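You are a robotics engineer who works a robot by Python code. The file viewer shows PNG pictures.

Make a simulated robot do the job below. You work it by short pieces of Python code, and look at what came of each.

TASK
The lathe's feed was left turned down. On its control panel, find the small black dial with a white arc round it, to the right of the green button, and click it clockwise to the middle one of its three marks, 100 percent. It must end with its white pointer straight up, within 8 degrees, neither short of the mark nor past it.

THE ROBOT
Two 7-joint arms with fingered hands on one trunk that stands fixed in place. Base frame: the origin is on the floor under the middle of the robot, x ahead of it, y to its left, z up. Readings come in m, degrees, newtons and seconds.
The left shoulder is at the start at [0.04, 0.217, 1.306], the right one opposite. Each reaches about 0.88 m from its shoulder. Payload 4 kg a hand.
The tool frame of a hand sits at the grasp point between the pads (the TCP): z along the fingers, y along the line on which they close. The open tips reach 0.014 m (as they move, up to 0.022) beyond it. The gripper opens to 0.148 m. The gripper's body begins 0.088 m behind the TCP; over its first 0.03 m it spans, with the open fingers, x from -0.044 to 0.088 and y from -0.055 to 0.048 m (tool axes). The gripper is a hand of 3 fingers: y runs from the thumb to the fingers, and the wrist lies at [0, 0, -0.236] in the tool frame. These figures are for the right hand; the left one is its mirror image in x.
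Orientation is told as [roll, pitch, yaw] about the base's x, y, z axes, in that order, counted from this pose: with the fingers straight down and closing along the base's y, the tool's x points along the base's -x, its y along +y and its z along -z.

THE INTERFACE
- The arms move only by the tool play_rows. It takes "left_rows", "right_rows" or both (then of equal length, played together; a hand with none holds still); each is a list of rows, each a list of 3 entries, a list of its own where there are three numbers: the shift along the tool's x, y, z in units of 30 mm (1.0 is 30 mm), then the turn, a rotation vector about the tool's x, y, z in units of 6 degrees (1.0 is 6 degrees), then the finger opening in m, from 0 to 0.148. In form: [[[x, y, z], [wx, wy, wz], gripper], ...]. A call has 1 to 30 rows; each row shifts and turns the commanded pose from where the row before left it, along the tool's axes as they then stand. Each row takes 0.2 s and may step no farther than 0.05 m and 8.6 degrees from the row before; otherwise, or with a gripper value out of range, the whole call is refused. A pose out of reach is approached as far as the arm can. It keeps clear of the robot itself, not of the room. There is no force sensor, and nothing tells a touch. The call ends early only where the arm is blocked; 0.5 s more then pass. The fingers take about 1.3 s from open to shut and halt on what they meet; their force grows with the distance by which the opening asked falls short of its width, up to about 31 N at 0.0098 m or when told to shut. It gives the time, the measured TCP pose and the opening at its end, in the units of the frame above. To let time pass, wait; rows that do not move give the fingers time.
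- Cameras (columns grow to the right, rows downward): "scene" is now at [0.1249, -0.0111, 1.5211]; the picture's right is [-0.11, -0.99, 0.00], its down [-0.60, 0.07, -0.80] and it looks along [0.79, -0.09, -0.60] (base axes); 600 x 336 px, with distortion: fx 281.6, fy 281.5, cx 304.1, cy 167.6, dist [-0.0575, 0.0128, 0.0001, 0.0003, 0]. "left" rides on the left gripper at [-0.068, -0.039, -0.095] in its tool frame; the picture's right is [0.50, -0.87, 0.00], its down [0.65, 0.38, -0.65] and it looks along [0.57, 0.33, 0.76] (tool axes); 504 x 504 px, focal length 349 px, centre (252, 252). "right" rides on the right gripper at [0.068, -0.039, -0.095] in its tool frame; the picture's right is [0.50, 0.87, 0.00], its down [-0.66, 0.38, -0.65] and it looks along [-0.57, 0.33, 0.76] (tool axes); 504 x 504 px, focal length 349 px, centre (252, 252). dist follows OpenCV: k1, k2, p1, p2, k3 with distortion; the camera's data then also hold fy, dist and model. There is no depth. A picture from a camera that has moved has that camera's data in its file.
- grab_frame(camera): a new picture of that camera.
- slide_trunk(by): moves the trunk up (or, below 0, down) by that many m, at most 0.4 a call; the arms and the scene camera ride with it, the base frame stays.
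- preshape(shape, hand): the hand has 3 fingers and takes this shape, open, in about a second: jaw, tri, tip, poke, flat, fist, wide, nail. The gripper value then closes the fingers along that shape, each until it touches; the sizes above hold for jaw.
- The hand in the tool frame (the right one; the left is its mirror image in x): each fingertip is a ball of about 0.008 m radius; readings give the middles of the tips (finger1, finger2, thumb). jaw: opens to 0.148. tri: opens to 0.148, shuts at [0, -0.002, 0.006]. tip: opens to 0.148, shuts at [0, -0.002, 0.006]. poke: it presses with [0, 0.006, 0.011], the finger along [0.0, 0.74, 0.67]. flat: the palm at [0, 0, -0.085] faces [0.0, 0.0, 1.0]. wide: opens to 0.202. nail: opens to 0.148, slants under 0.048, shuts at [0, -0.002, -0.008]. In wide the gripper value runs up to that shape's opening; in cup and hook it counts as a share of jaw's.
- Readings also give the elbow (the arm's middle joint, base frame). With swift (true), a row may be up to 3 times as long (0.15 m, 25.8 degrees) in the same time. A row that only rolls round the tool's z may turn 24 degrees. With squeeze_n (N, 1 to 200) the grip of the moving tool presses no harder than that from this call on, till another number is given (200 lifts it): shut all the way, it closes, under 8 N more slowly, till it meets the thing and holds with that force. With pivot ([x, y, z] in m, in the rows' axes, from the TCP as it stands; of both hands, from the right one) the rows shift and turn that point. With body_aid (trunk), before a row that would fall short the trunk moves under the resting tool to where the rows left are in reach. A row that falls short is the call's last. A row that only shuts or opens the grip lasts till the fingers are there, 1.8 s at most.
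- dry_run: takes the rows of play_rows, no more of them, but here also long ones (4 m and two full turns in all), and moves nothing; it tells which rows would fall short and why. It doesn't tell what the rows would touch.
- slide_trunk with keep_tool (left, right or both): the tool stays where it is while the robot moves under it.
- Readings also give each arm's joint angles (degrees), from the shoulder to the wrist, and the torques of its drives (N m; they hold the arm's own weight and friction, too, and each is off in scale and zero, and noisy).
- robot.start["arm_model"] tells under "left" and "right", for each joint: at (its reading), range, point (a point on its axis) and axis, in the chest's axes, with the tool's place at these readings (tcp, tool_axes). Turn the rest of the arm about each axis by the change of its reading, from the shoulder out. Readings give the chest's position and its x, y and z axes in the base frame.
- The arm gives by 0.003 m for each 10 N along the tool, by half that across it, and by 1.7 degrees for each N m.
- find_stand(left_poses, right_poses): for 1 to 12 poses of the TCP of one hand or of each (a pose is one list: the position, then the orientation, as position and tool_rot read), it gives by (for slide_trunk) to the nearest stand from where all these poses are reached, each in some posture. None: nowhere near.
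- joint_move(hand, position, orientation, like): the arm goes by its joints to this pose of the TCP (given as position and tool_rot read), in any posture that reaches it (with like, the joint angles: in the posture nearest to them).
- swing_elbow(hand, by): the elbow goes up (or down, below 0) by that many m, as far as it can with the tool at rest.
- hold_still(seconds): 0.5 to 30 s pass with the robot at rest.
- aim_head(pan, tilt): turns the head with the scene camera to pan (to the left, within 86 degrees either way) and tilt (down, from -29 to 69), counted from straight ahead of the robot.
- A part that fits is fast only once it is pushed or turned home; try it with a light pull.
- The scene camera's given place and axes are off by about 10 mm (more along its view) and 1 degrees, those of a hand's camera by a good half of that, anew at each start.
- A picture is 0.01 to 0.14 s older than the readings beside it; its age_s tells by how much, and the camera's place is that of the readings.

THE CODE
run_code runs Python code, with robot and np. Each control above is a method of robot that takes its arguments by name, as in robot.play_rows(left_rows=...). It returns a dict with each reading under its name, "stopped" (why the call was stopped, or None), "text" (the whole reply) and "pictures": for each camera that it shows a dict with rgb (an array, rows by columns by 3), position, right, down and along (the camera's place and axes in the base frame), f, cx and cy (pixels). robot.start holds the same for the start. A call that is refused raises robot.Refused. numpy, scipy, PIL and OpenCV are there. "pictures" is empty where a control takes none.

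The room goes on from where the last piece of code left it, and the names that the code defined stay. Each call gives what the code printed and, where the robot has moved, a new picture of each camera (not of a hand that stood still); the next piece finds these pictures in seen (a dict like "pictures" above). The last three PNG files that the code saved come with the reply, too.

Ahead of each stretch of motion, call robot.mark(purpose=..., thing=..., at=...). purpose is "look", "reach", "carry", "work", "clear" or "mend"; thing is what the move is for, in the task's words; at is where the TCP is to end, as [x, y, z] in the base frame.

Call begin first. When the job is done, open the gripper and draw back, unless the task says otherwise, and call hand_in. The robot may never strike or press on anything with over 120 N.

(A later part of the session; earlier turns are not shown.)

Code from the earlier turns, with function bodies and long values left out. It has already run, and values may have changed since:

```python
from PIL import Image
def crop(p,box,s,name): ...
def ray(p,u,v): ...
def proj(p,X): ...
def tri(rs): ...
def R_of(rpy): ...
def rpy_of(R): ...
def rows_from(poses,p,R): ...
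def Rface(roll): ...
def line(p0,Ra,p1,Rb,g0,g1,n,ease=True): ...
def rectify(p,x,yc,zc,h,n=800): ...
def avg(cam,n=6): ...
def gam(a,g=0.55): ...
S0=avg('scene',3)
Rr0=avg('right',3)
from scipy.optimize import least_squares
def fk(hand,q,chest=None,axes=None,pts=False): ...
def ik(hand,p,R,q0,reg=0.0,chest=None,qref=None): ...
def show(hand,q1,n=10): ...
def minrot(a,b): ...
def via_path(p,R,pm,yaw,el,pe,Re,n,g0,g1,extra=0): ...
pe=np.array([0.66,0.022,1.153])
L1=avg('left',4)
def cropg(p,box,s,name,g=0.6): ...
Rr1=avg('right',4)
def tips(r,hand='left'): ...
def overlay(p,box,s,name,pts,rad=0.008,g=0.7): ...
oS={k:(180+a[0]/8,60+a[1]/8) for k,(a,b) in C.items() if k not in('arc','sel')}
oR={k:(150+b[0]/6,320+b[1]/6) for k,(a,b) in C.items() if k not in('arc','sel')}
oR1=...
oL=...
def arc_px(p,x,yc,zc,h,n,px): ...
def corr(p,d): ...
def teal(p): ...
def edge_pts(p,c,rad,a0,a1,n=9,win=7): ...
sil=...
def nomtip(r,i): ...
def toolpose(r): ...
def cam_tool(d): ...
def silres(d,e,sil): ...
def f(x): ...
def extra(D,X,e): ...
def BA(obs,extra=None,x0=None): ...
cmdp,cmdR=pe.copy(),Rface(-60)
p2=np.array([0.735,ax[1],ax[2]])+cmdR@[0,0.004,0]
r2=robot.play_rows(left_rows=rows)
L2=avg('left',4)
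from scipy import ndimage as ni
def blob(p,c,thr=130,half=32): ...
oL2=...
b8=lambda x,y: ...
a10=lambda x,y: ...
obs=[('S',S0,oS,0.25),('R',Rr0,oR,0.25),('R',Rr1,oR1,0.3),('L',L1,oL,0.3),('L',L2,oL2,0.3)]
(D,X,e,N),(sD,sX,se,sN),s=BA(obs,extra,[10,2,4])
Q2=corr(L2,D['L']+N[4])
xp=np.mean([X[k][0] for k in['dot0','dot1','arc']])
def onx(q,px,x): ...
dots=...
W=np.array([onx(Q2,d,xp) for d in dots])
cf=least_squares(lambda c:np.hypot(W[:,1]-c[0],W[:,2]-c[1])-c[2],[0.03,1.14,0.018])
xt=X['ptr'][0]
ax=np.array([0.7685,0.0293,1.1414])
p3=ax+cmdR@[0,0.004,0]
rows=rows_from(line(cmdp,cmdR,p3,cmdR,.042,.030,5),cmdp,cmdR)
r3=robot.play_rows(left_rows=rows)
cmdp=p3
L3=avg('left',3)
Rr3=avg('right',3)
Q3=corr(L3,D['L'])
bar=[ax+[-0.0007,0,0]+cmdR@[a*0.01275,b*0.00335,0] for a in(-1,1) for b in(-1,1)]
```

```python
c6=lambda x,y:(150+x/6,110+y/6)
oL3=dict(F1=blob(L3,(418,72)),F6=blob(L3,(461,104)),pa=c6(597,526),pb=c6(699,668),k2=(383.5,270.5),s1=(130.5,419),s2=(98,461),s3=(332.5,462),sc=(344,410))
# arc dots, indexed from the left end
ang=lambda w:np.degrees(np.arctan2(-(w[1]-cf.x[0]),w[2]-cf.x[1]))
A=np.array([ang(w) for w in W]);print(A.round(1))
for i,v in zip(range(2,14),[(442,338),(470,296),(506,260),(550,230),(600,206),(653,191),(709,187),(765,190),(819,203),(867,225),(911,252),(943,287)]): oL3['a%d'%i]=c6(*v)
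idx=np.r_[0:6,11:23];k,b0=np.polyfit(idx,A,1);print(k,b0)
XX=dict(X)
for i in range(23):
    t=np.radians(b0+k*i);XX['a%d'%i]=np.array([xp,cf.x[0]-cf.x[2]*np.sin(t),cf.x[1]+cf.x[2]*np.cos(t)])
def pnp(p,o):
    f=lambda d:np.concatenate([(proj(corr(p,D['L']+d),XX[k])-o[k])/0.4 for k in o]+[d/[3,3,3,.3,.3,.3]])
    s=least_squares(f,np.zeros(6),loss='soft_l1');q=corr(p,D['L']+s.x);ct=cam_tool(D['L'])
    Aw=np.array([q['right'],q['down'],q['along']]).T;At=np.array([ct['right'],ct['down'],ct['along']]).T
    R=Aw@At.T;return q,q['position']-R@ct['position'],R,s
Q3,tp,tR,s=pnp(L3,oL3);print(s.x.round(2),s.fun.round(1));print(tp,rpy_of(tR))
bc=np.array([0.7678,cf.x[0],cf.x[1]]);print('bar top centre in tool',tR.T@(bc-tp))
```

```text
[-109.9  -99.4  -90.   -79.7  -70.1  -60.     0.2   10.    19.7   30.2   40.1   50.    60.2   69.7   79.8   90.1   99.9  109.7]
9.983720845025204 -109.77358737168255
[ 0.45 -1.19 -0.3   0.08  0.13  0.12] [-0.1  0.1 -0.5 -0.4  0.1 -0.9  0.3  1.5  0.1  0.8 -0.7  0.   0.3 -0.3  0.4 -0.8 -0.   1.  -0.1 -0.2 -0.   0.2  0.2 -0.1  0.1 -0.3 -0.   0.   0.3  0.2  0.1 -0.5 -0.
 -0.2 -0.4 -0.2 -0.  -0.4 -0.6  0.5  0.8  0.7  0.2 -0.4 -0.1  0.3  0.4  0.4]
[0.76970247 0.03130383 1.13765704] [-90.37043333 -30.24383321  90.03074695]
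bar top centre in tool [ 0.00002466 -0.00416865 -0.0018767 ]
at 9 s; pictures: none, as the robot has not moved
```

```python
robot.mark(purpose='reach',thing='the small black feed dial',at=p3.tolist())
r4=robot.play_rows(left_rows=[[[0,0,0],[0,0,0],0.0]],squeeze_n=18); print(r4['text'])
L4=avg('left',2)
cropg(L4,(150,110,370,330),6,'a.png',0.6)
```

```text
time_s: 12.0
left_position: [0.769, 0.0319, 1.1367]
left_tool_rot: [-90.1, -30.1, 90.0]
left_gripper_width: 0.0102
left_shape: jaw
left_fingertips: [[-0.006, 0.0052, 0.0052], [0.006, 0.0052, 0.0053], [0.0005, -0.0137, 0.0052]]
left_joint angles: [76.9, 12.3, -99.7, 76.2, 5.8, -79.5, -81.0]
left_joint torques: [23.11, -3.94, 6.63, 1.6, -1.3, -0.02, -0.19]
left_elbow: [0.3914, 0.2668, 1.2169]
right_position: [0.3463, -0.1651, 1.3202]
right_tool_rot: [0.0, 0.2, 0.0]
right_gripper_width: 0.1482
right_shape: jaw
right_fingertips: [[0.0711, 0.0415, 0.0054], [-0.0711, 0.0406, 0.0059], [0.0001, -0.0819, 0.0063]]
right_joint angles: [117.6, 38.3, -72.8, 116.6, -107.0, 139.2, 124.4]
right_joint torques: [14.04, -2.12, 5.43, -3.09, -0.02, 0.07, 0.04]
right_elbow: [0.3045, -0.4197, 1.4514]
left joints allow a turn about the tool's z of: [130.0, -250.0]
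trunk travel left (down, up): [-0.475, 0.031]
chest position: [0.0057, -0.0008, 1.3043]
chest axes: [[1.0, 0.0001, -0.0051], [-0.0001, 1.0, 0.0003], [0.0051, -0.0003, 1.0]]
head pan, tilt: [-6.3, 36.8]
at 12 s; pictures: scene, left, a.png
```

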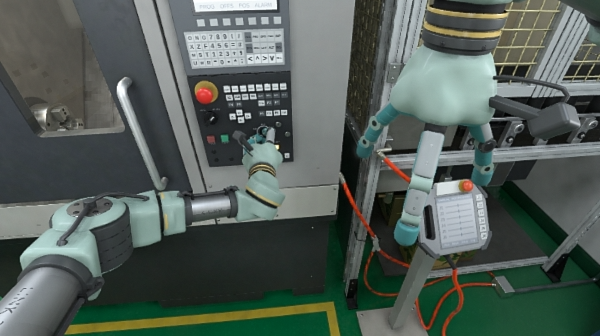

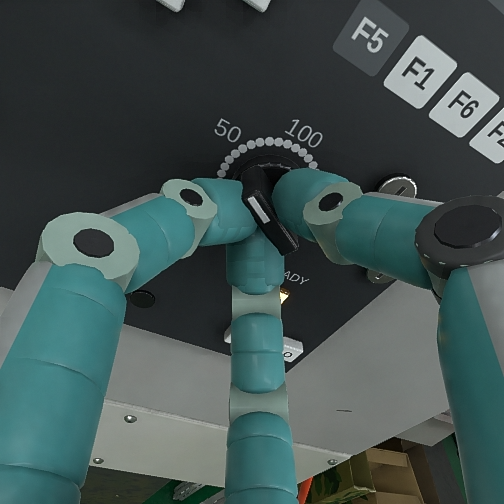

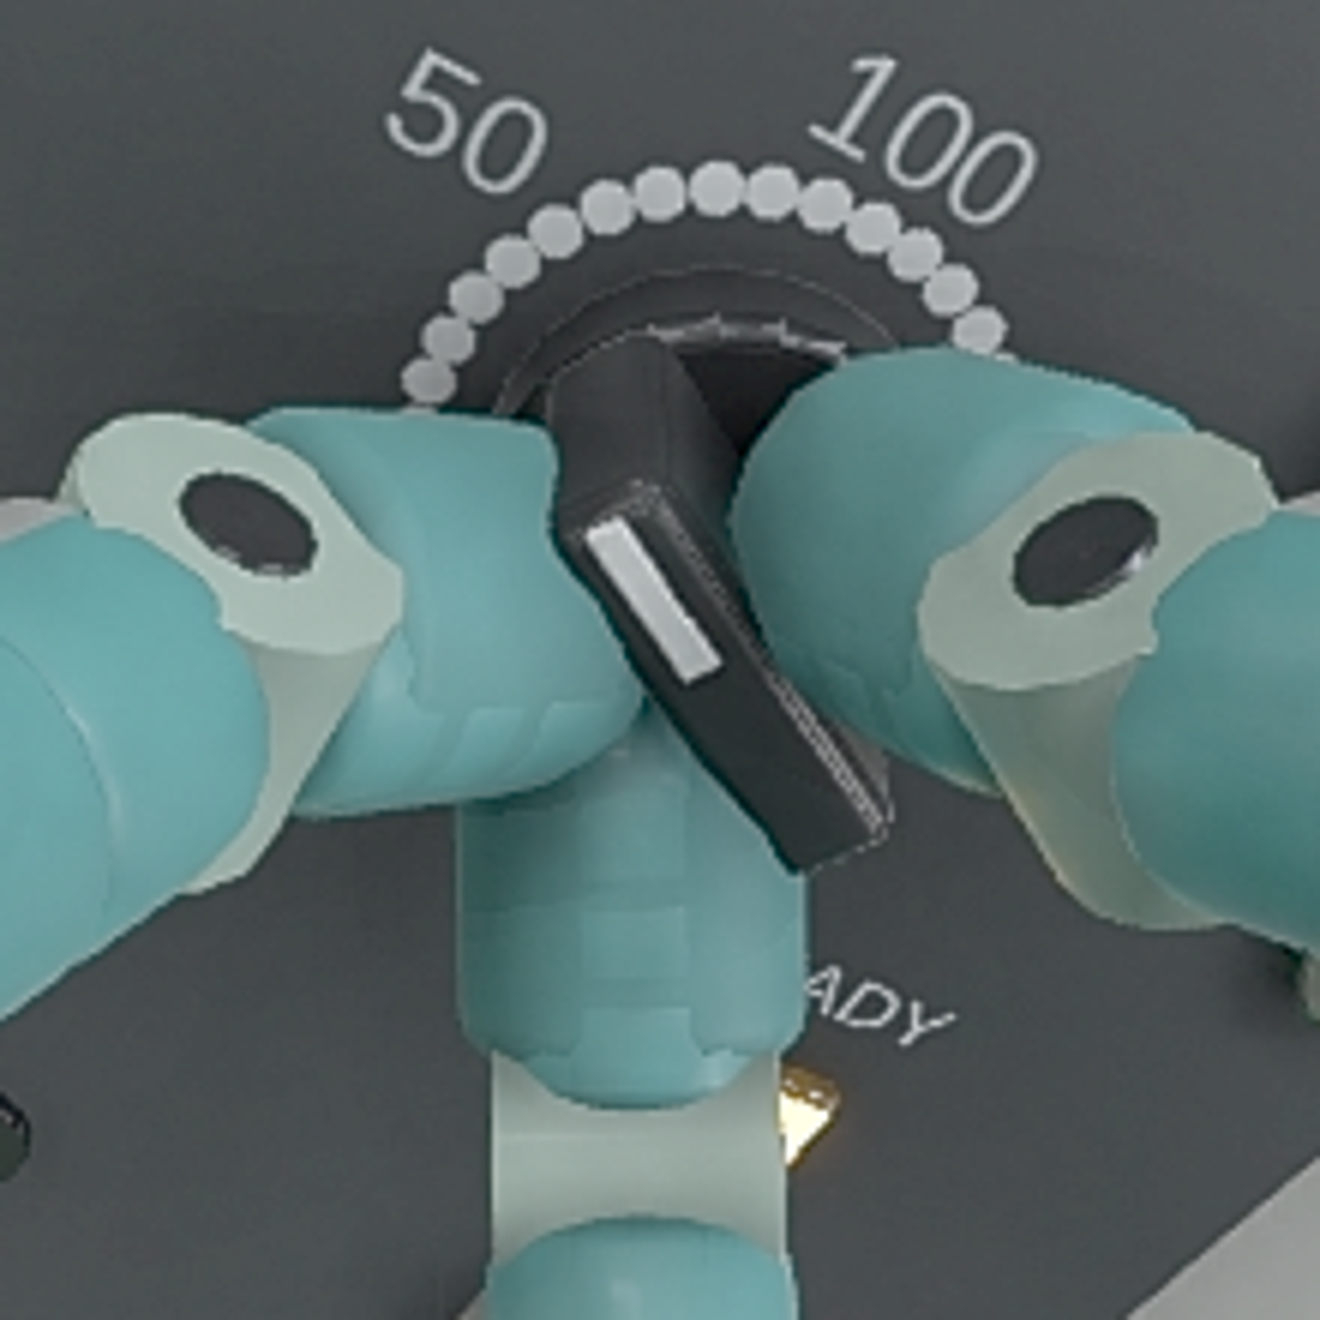

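```python
angs=-60+np.cumsum([3,5,7,7.5,7.5,7.5,7.5,7,5,3])
ps=[(ax+Rface(a)@[0,0.004,0],Rface(a),0.0) for a in angs]
rows=rows_from(ps,cmdp,cmdR)
d=robot.dry_run(left_rows=rows);print(d['text'])
if 'every row is in reach' in d['text']:
    robot.mark(purpose='work',thing='the small black feed dial',at=ps[-1][0].tolist())
    r5=robot.play_rows(left_rows=rows);print(r5['text']);cmdp,cmdR=ps[-1][0],ps[-1][1]
    L5=avg('left',3);Q5=corr(L5,D['L'])
    cropg(L5,(150,110,370,330),6,'a.png',0.6)
    Image.fromarray(gam(rectify(Q5,0.7678,cf.x[0],cf.x[1],0.04,1000))).save('b.png')
```

```text
every row is in reach
left fingertips at the last pose, as now bent (base frame): [[0.773, 0.039, 1.148], [0.773, 0.039, 1.136], [0.773, 0.02, 1.142]]
time_s: 14.6
left_position: [0.7686, 0.035, 1.1406]
left_tool_rot: [75.9, -89.6, -76.0]
left_gripper_width: 0.0103
left_shape: jaw
left_fingertips: [[-0.0063, 0.0053, 0.0037], [0.0057, 0.0047, 0.0038], [0.0, -0.0127, 0.0048]]
left_joint angles: [90.2, 8.2, -122.1, 77.3, 19.3, -83.4, -122.9]
left_joint torques: [24.47, -4.08, 5.78, 0.2, -1.39, -0.05, -0.08]
left_elbow: [0.408, 0.2421, 1.2856]
right_position: [0.3463, -0.1648, 1.3203]
right_tool_rot: [0.0, 0.2, 0.0]
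right_gripper_width: 0.1482
right_shape: jaw
right_fingertips: [[0.0711, 0.0415, 0.0054], [-0.0711, 0.0406, 0.0059], [0.0001, -0.0819, 0.0063]]
right_joint angles: [118.3, 38.2, -73.0, 115.9, -106.9, 139.7, 123.8]
right_joint torques: [14.18, -3.0, 5.28, -2.55, 0.05, 0.08, -0.01]
right_elbow: [0.3019, -0.4199, 1.4529]
left joints allow a turn about the tool's z of: [70.0, -310.0]
trunk travel left (down, up): [-0.475, 0.031]
chest position: [0.0051, -0.0001, 1.2997]
chest axes: [[1.0, 0.0, -0.0051], [0.0, 1.0, 0.0001], [0.0051, -0.0001, 1.0]]
head pan, tilt: [-6.3, 36.8]
at 15 s; pictures: scene, left, a.png, b.png
```

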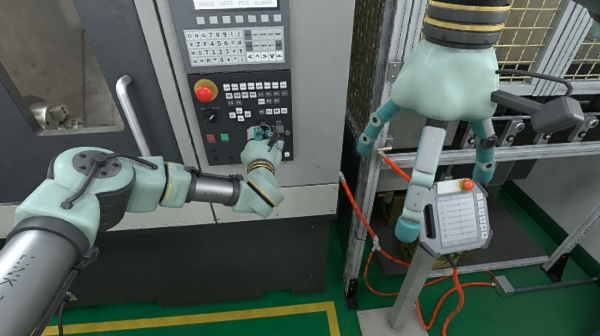

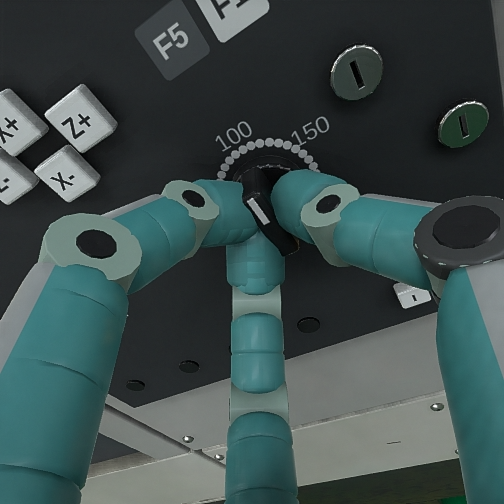

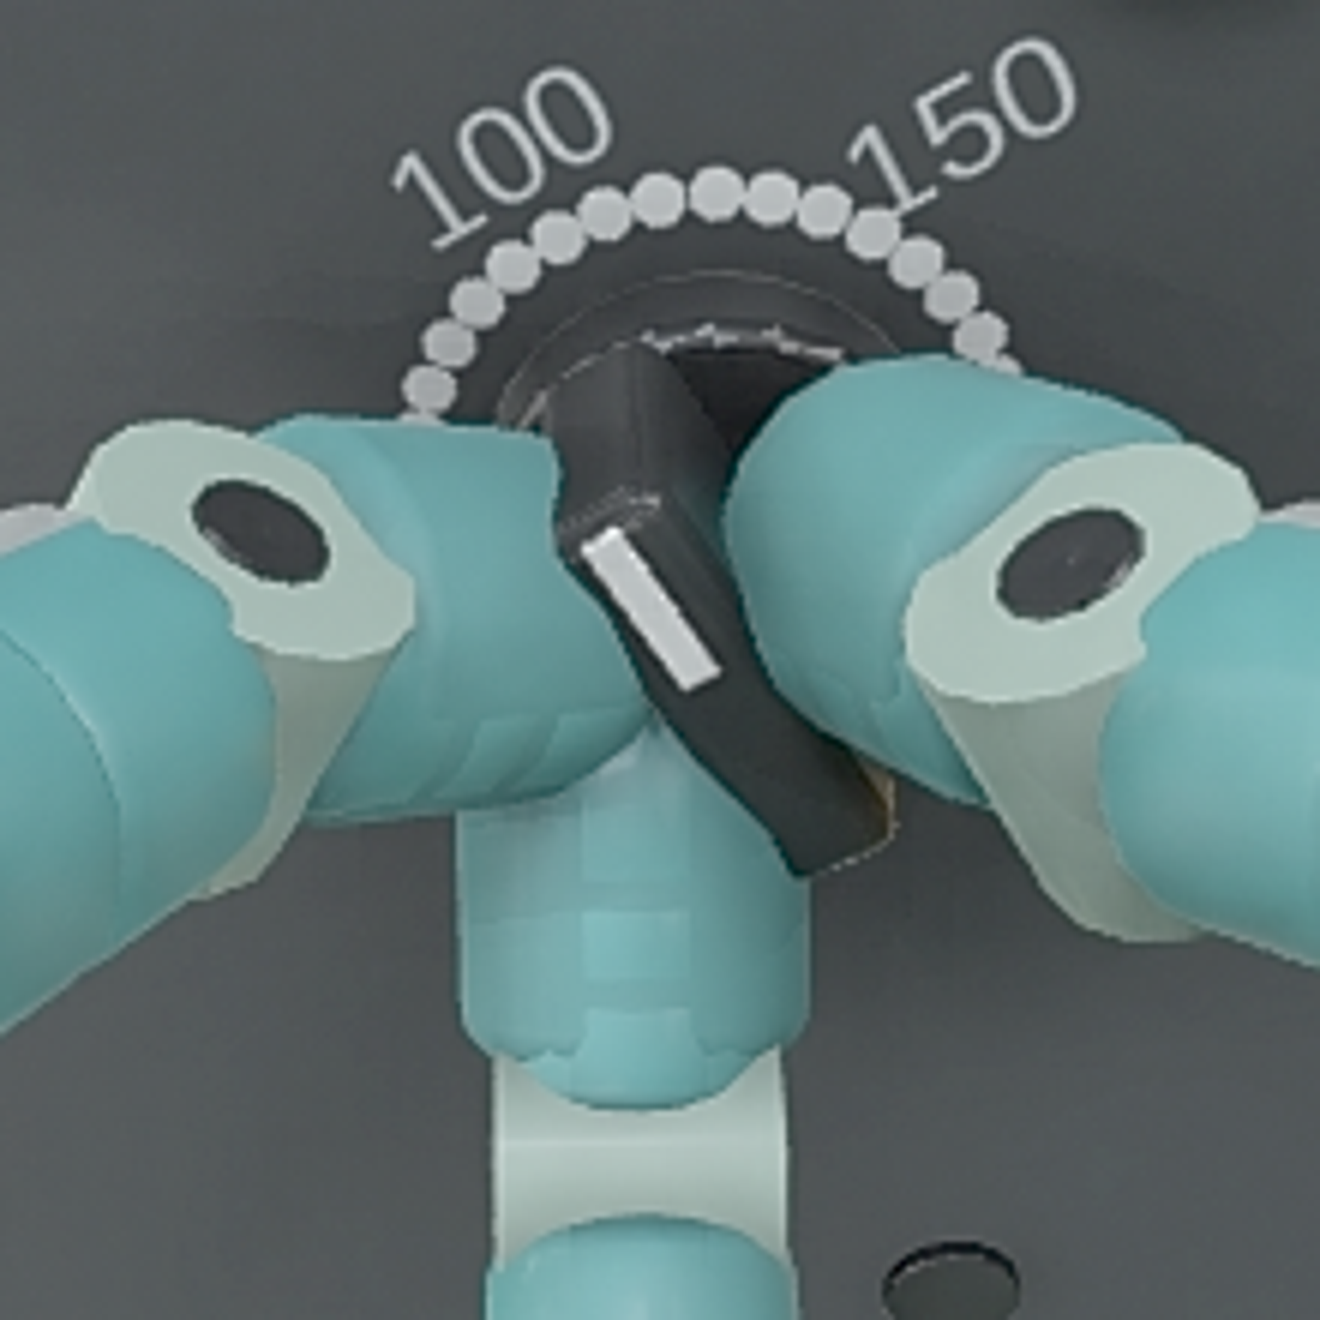

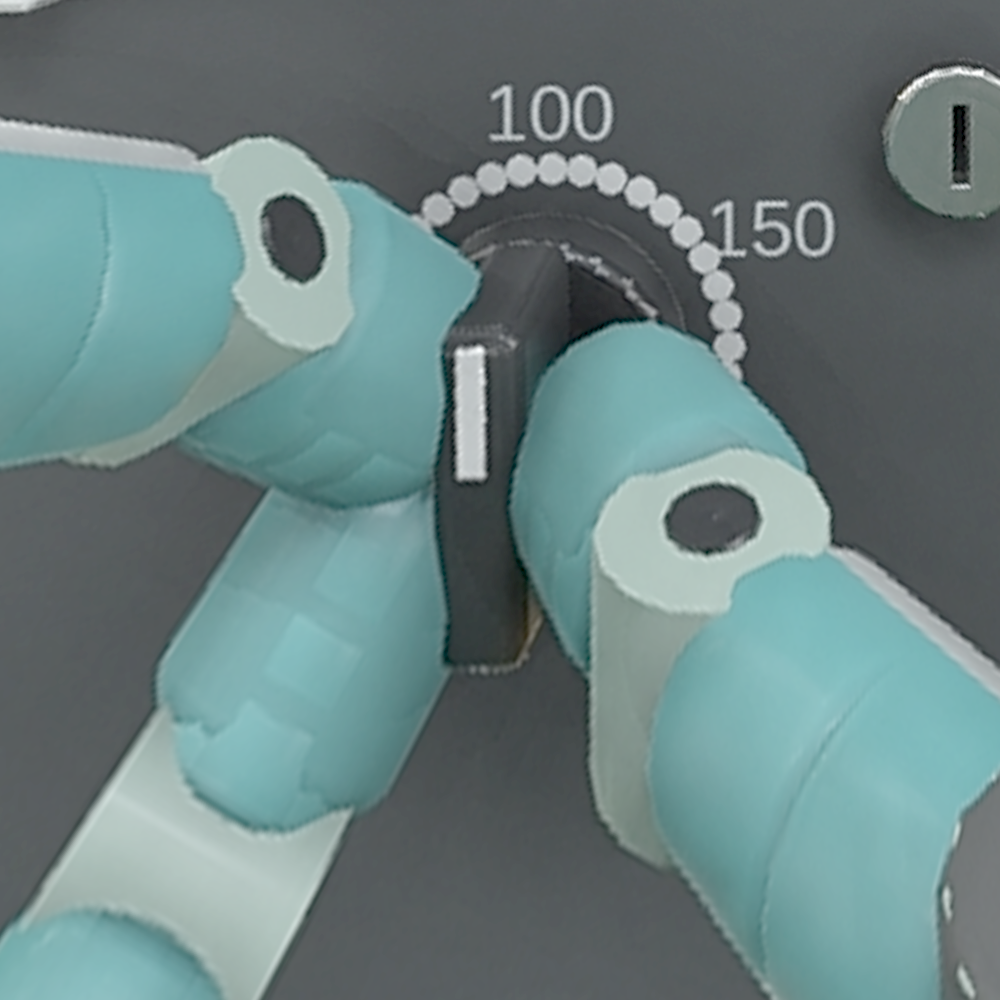

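```python
pb=cmdp+[-0.12,0,0]
ps=[(cmdp,cmdR,0.036)]+[(cmdp+[-d,0,0],cmdR,g) for d,g in [(0.008,.036),(0.024,.04),(0.046,.055),(0.07,.07),(0.093,.085),(0.11,.095),(0.12,.10)]]
rows=rows_from(ps,cmdp,cmdR)
d=robot.dry_run(left_rows=rows);print(d['text'])
if 'every row is in reach' in d['text']:
    robot.mark(purpose='clear',thing='the small black feed dial',at=pb.tolist())
    r6=robot.play_rows(left_rows=rows);print(r6['text']);cmdp=pb
    L6=avg('left',3);Q6=corr(L6,D['L']);S6=avg('scene',3)
    im=rectify(Q6,0.7678,cf.x[0],cf.x[1],0.04,1000);Image.fromarray(gam(im)).save('a.png')
    lab,n=ni.label(im.mean(2)>130);sub=lab[370:470,440:560];l=np.bincount(sub[sub>0]).argmax()
    v,u=np.nonzero(lab==l);w,V=np.linalg.eigh(np.cov(u,v));dv=V[:,1]*-np.sign(V[1,1])
    print('pointer angle from up',np.degrees(np.arctan2(dv[0],-dv[1])),u.mean(),v.mean(),len(u))
    a=Image.fromarray(S0['rgb']).crop((180,0,310,180)).resize((650,900),Image.BICUBIC);b=Image.fromarray(S6['rgb']).crop((180,0,310,180)).resize((650,900),Image.BICUBIC)
    Image.fromarray(np.hstack([a,b])).save('b.png')
```

```text
every row is in reach
left fingertips at the last pose, as now bent (base frame): [[0.652, 0.039, 1.148], [0.652, 0.039, 1.136], [0.653, 0.021, 1.142]]
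time_s: 18.6
left_position: [0.6489, 0.0358, 1.143]
left_tool_rot: [72.0, -89.6, -72.2]
left_gripper_width: 0.0987
left_shape: jaw
left_fingertips: [[-0.0498, 0.0287, 0.0055], [0.0498, 0.0279, 0.0061], [0.0005, -0.0581, 0.0052]]
left_joint angles: [85.0, 16.0, -114.4, 106.3, 26.6, -114.7, -119.1]
left_joint torques: [19.84, -1.47, 6.08, 0.2, -1.08, -0.42, -0.04]
left_elbow: [0.3951, 0.2926, 1.262]
right_position: [0.346, -0.1656, 1.3201]
right_tool_rot: [0.0, 0.2, 0.0]
right_gripper_width: 0.1482
right_shape: jaw
right_fingertips: [[0.0711, 0.0415, 0.0054], [-0.0711, 0.0406, 0.0059], [0.0001, -0.0819, 0.0063]]
right_joint angles: [117.7, 38.3, -72.9, 116.4, -107.0, 139.3, 124.2]
right_joint torques: [14.38, -2.86, 5.38, -2.99, 0.03, 0.13, 0.01]
right_elbow: [0.3034, -0.4223, 1.4517]
left joints allow a turn about the tool's z of: [80.0, -290.0]
trunk travel left (down, up): [-0.47, 0.036]
chest position: [0.0059, -0.0006, 1.3028]
chest axes: [[1.0, 0.0, -0.0045], [0.0, 1.0, 0.0007], [0.0045, -0.0007, 1.0]]
head pan, tilt: [-6.3, 36.8]
pointer angle from up -0.6636315222031526 485.77171215880895 403.1728701406121 3627
at 19 s; pictures: scene, left, a.png, b.png
```

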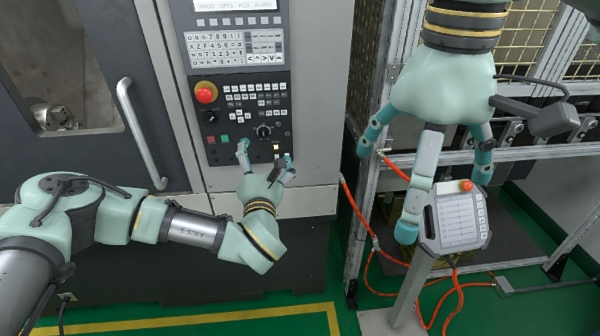

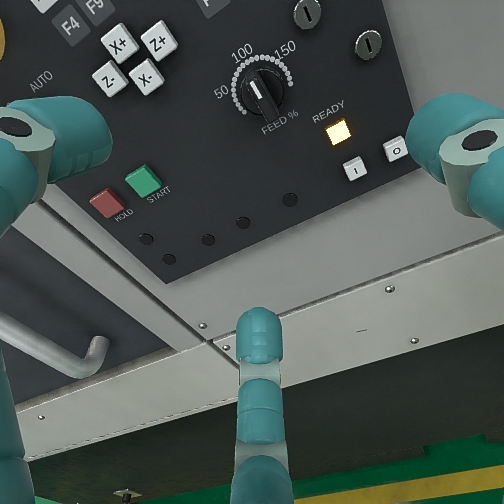

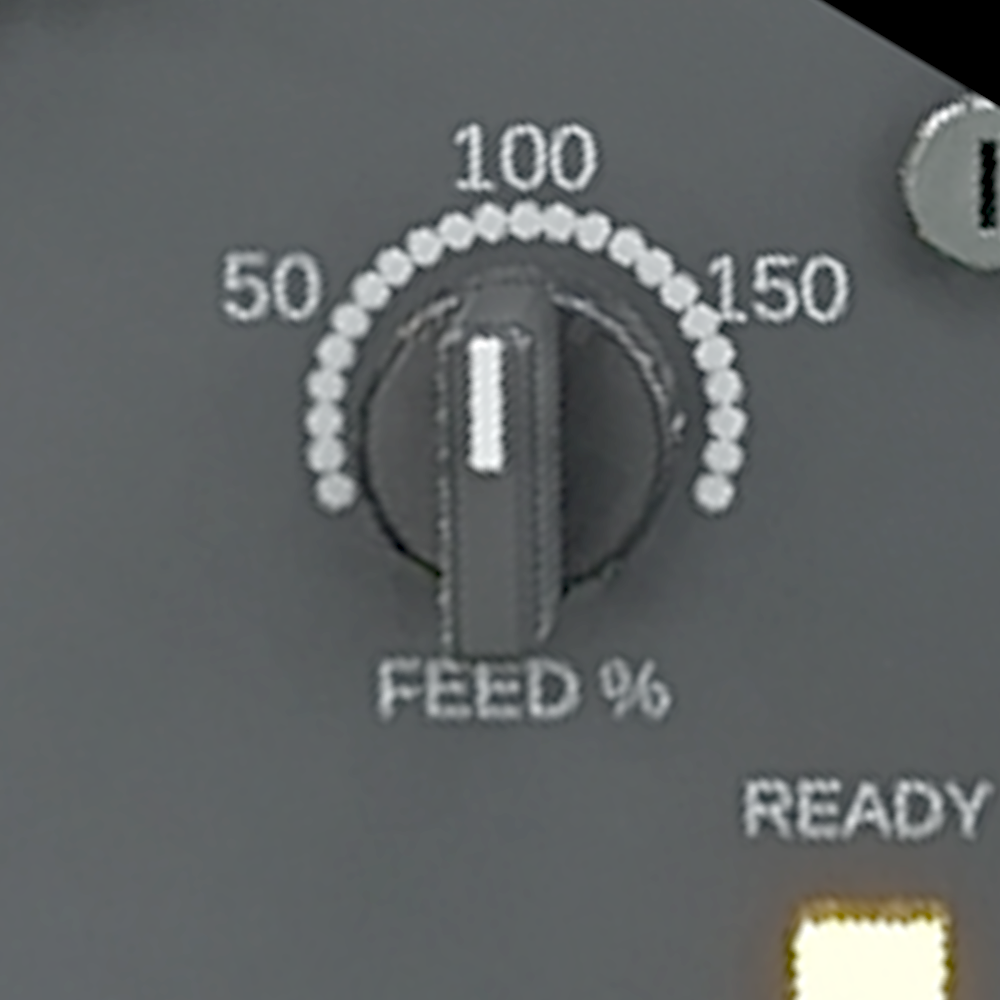

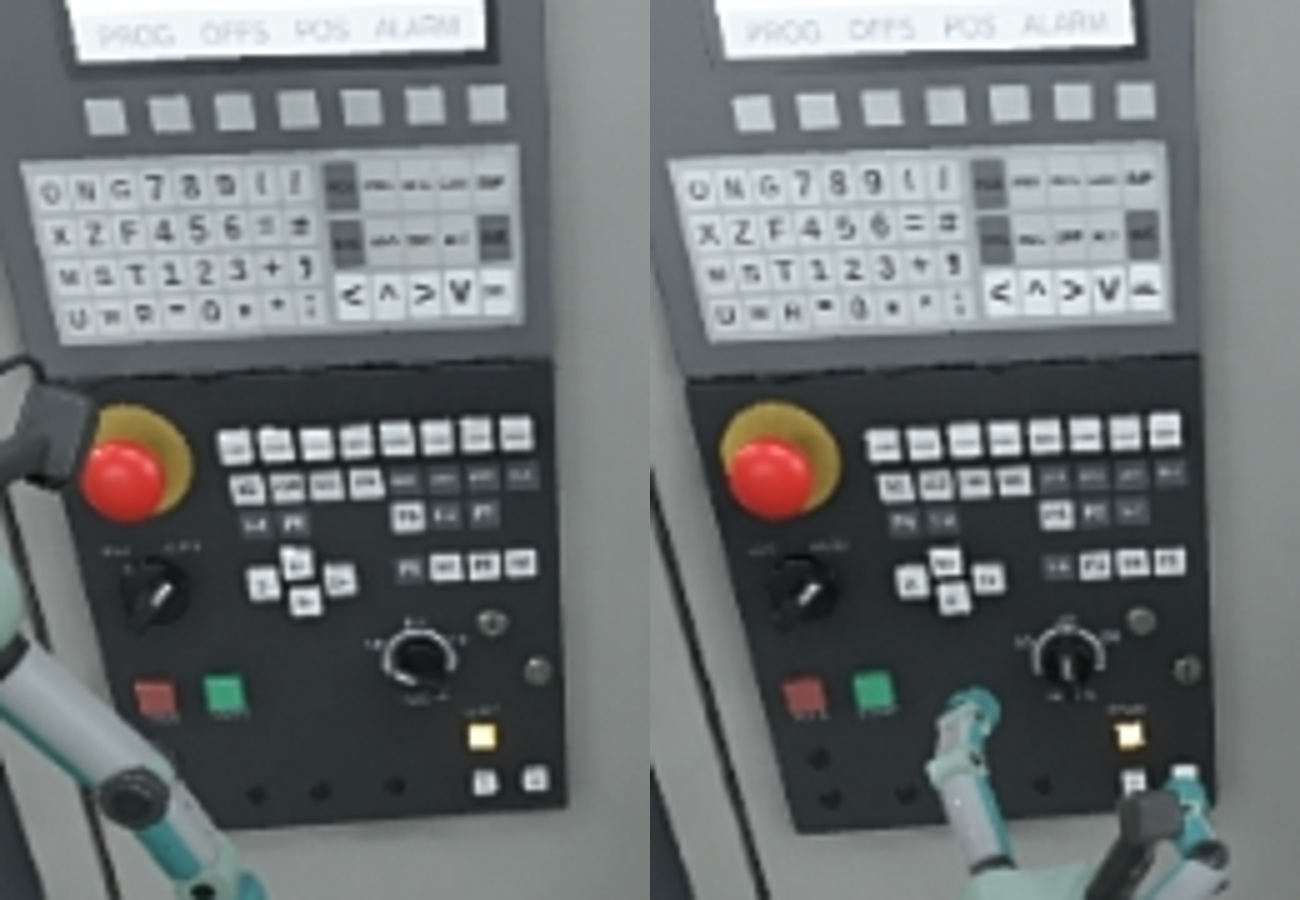

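Request:
hand_in()

```text
Handed in.
```

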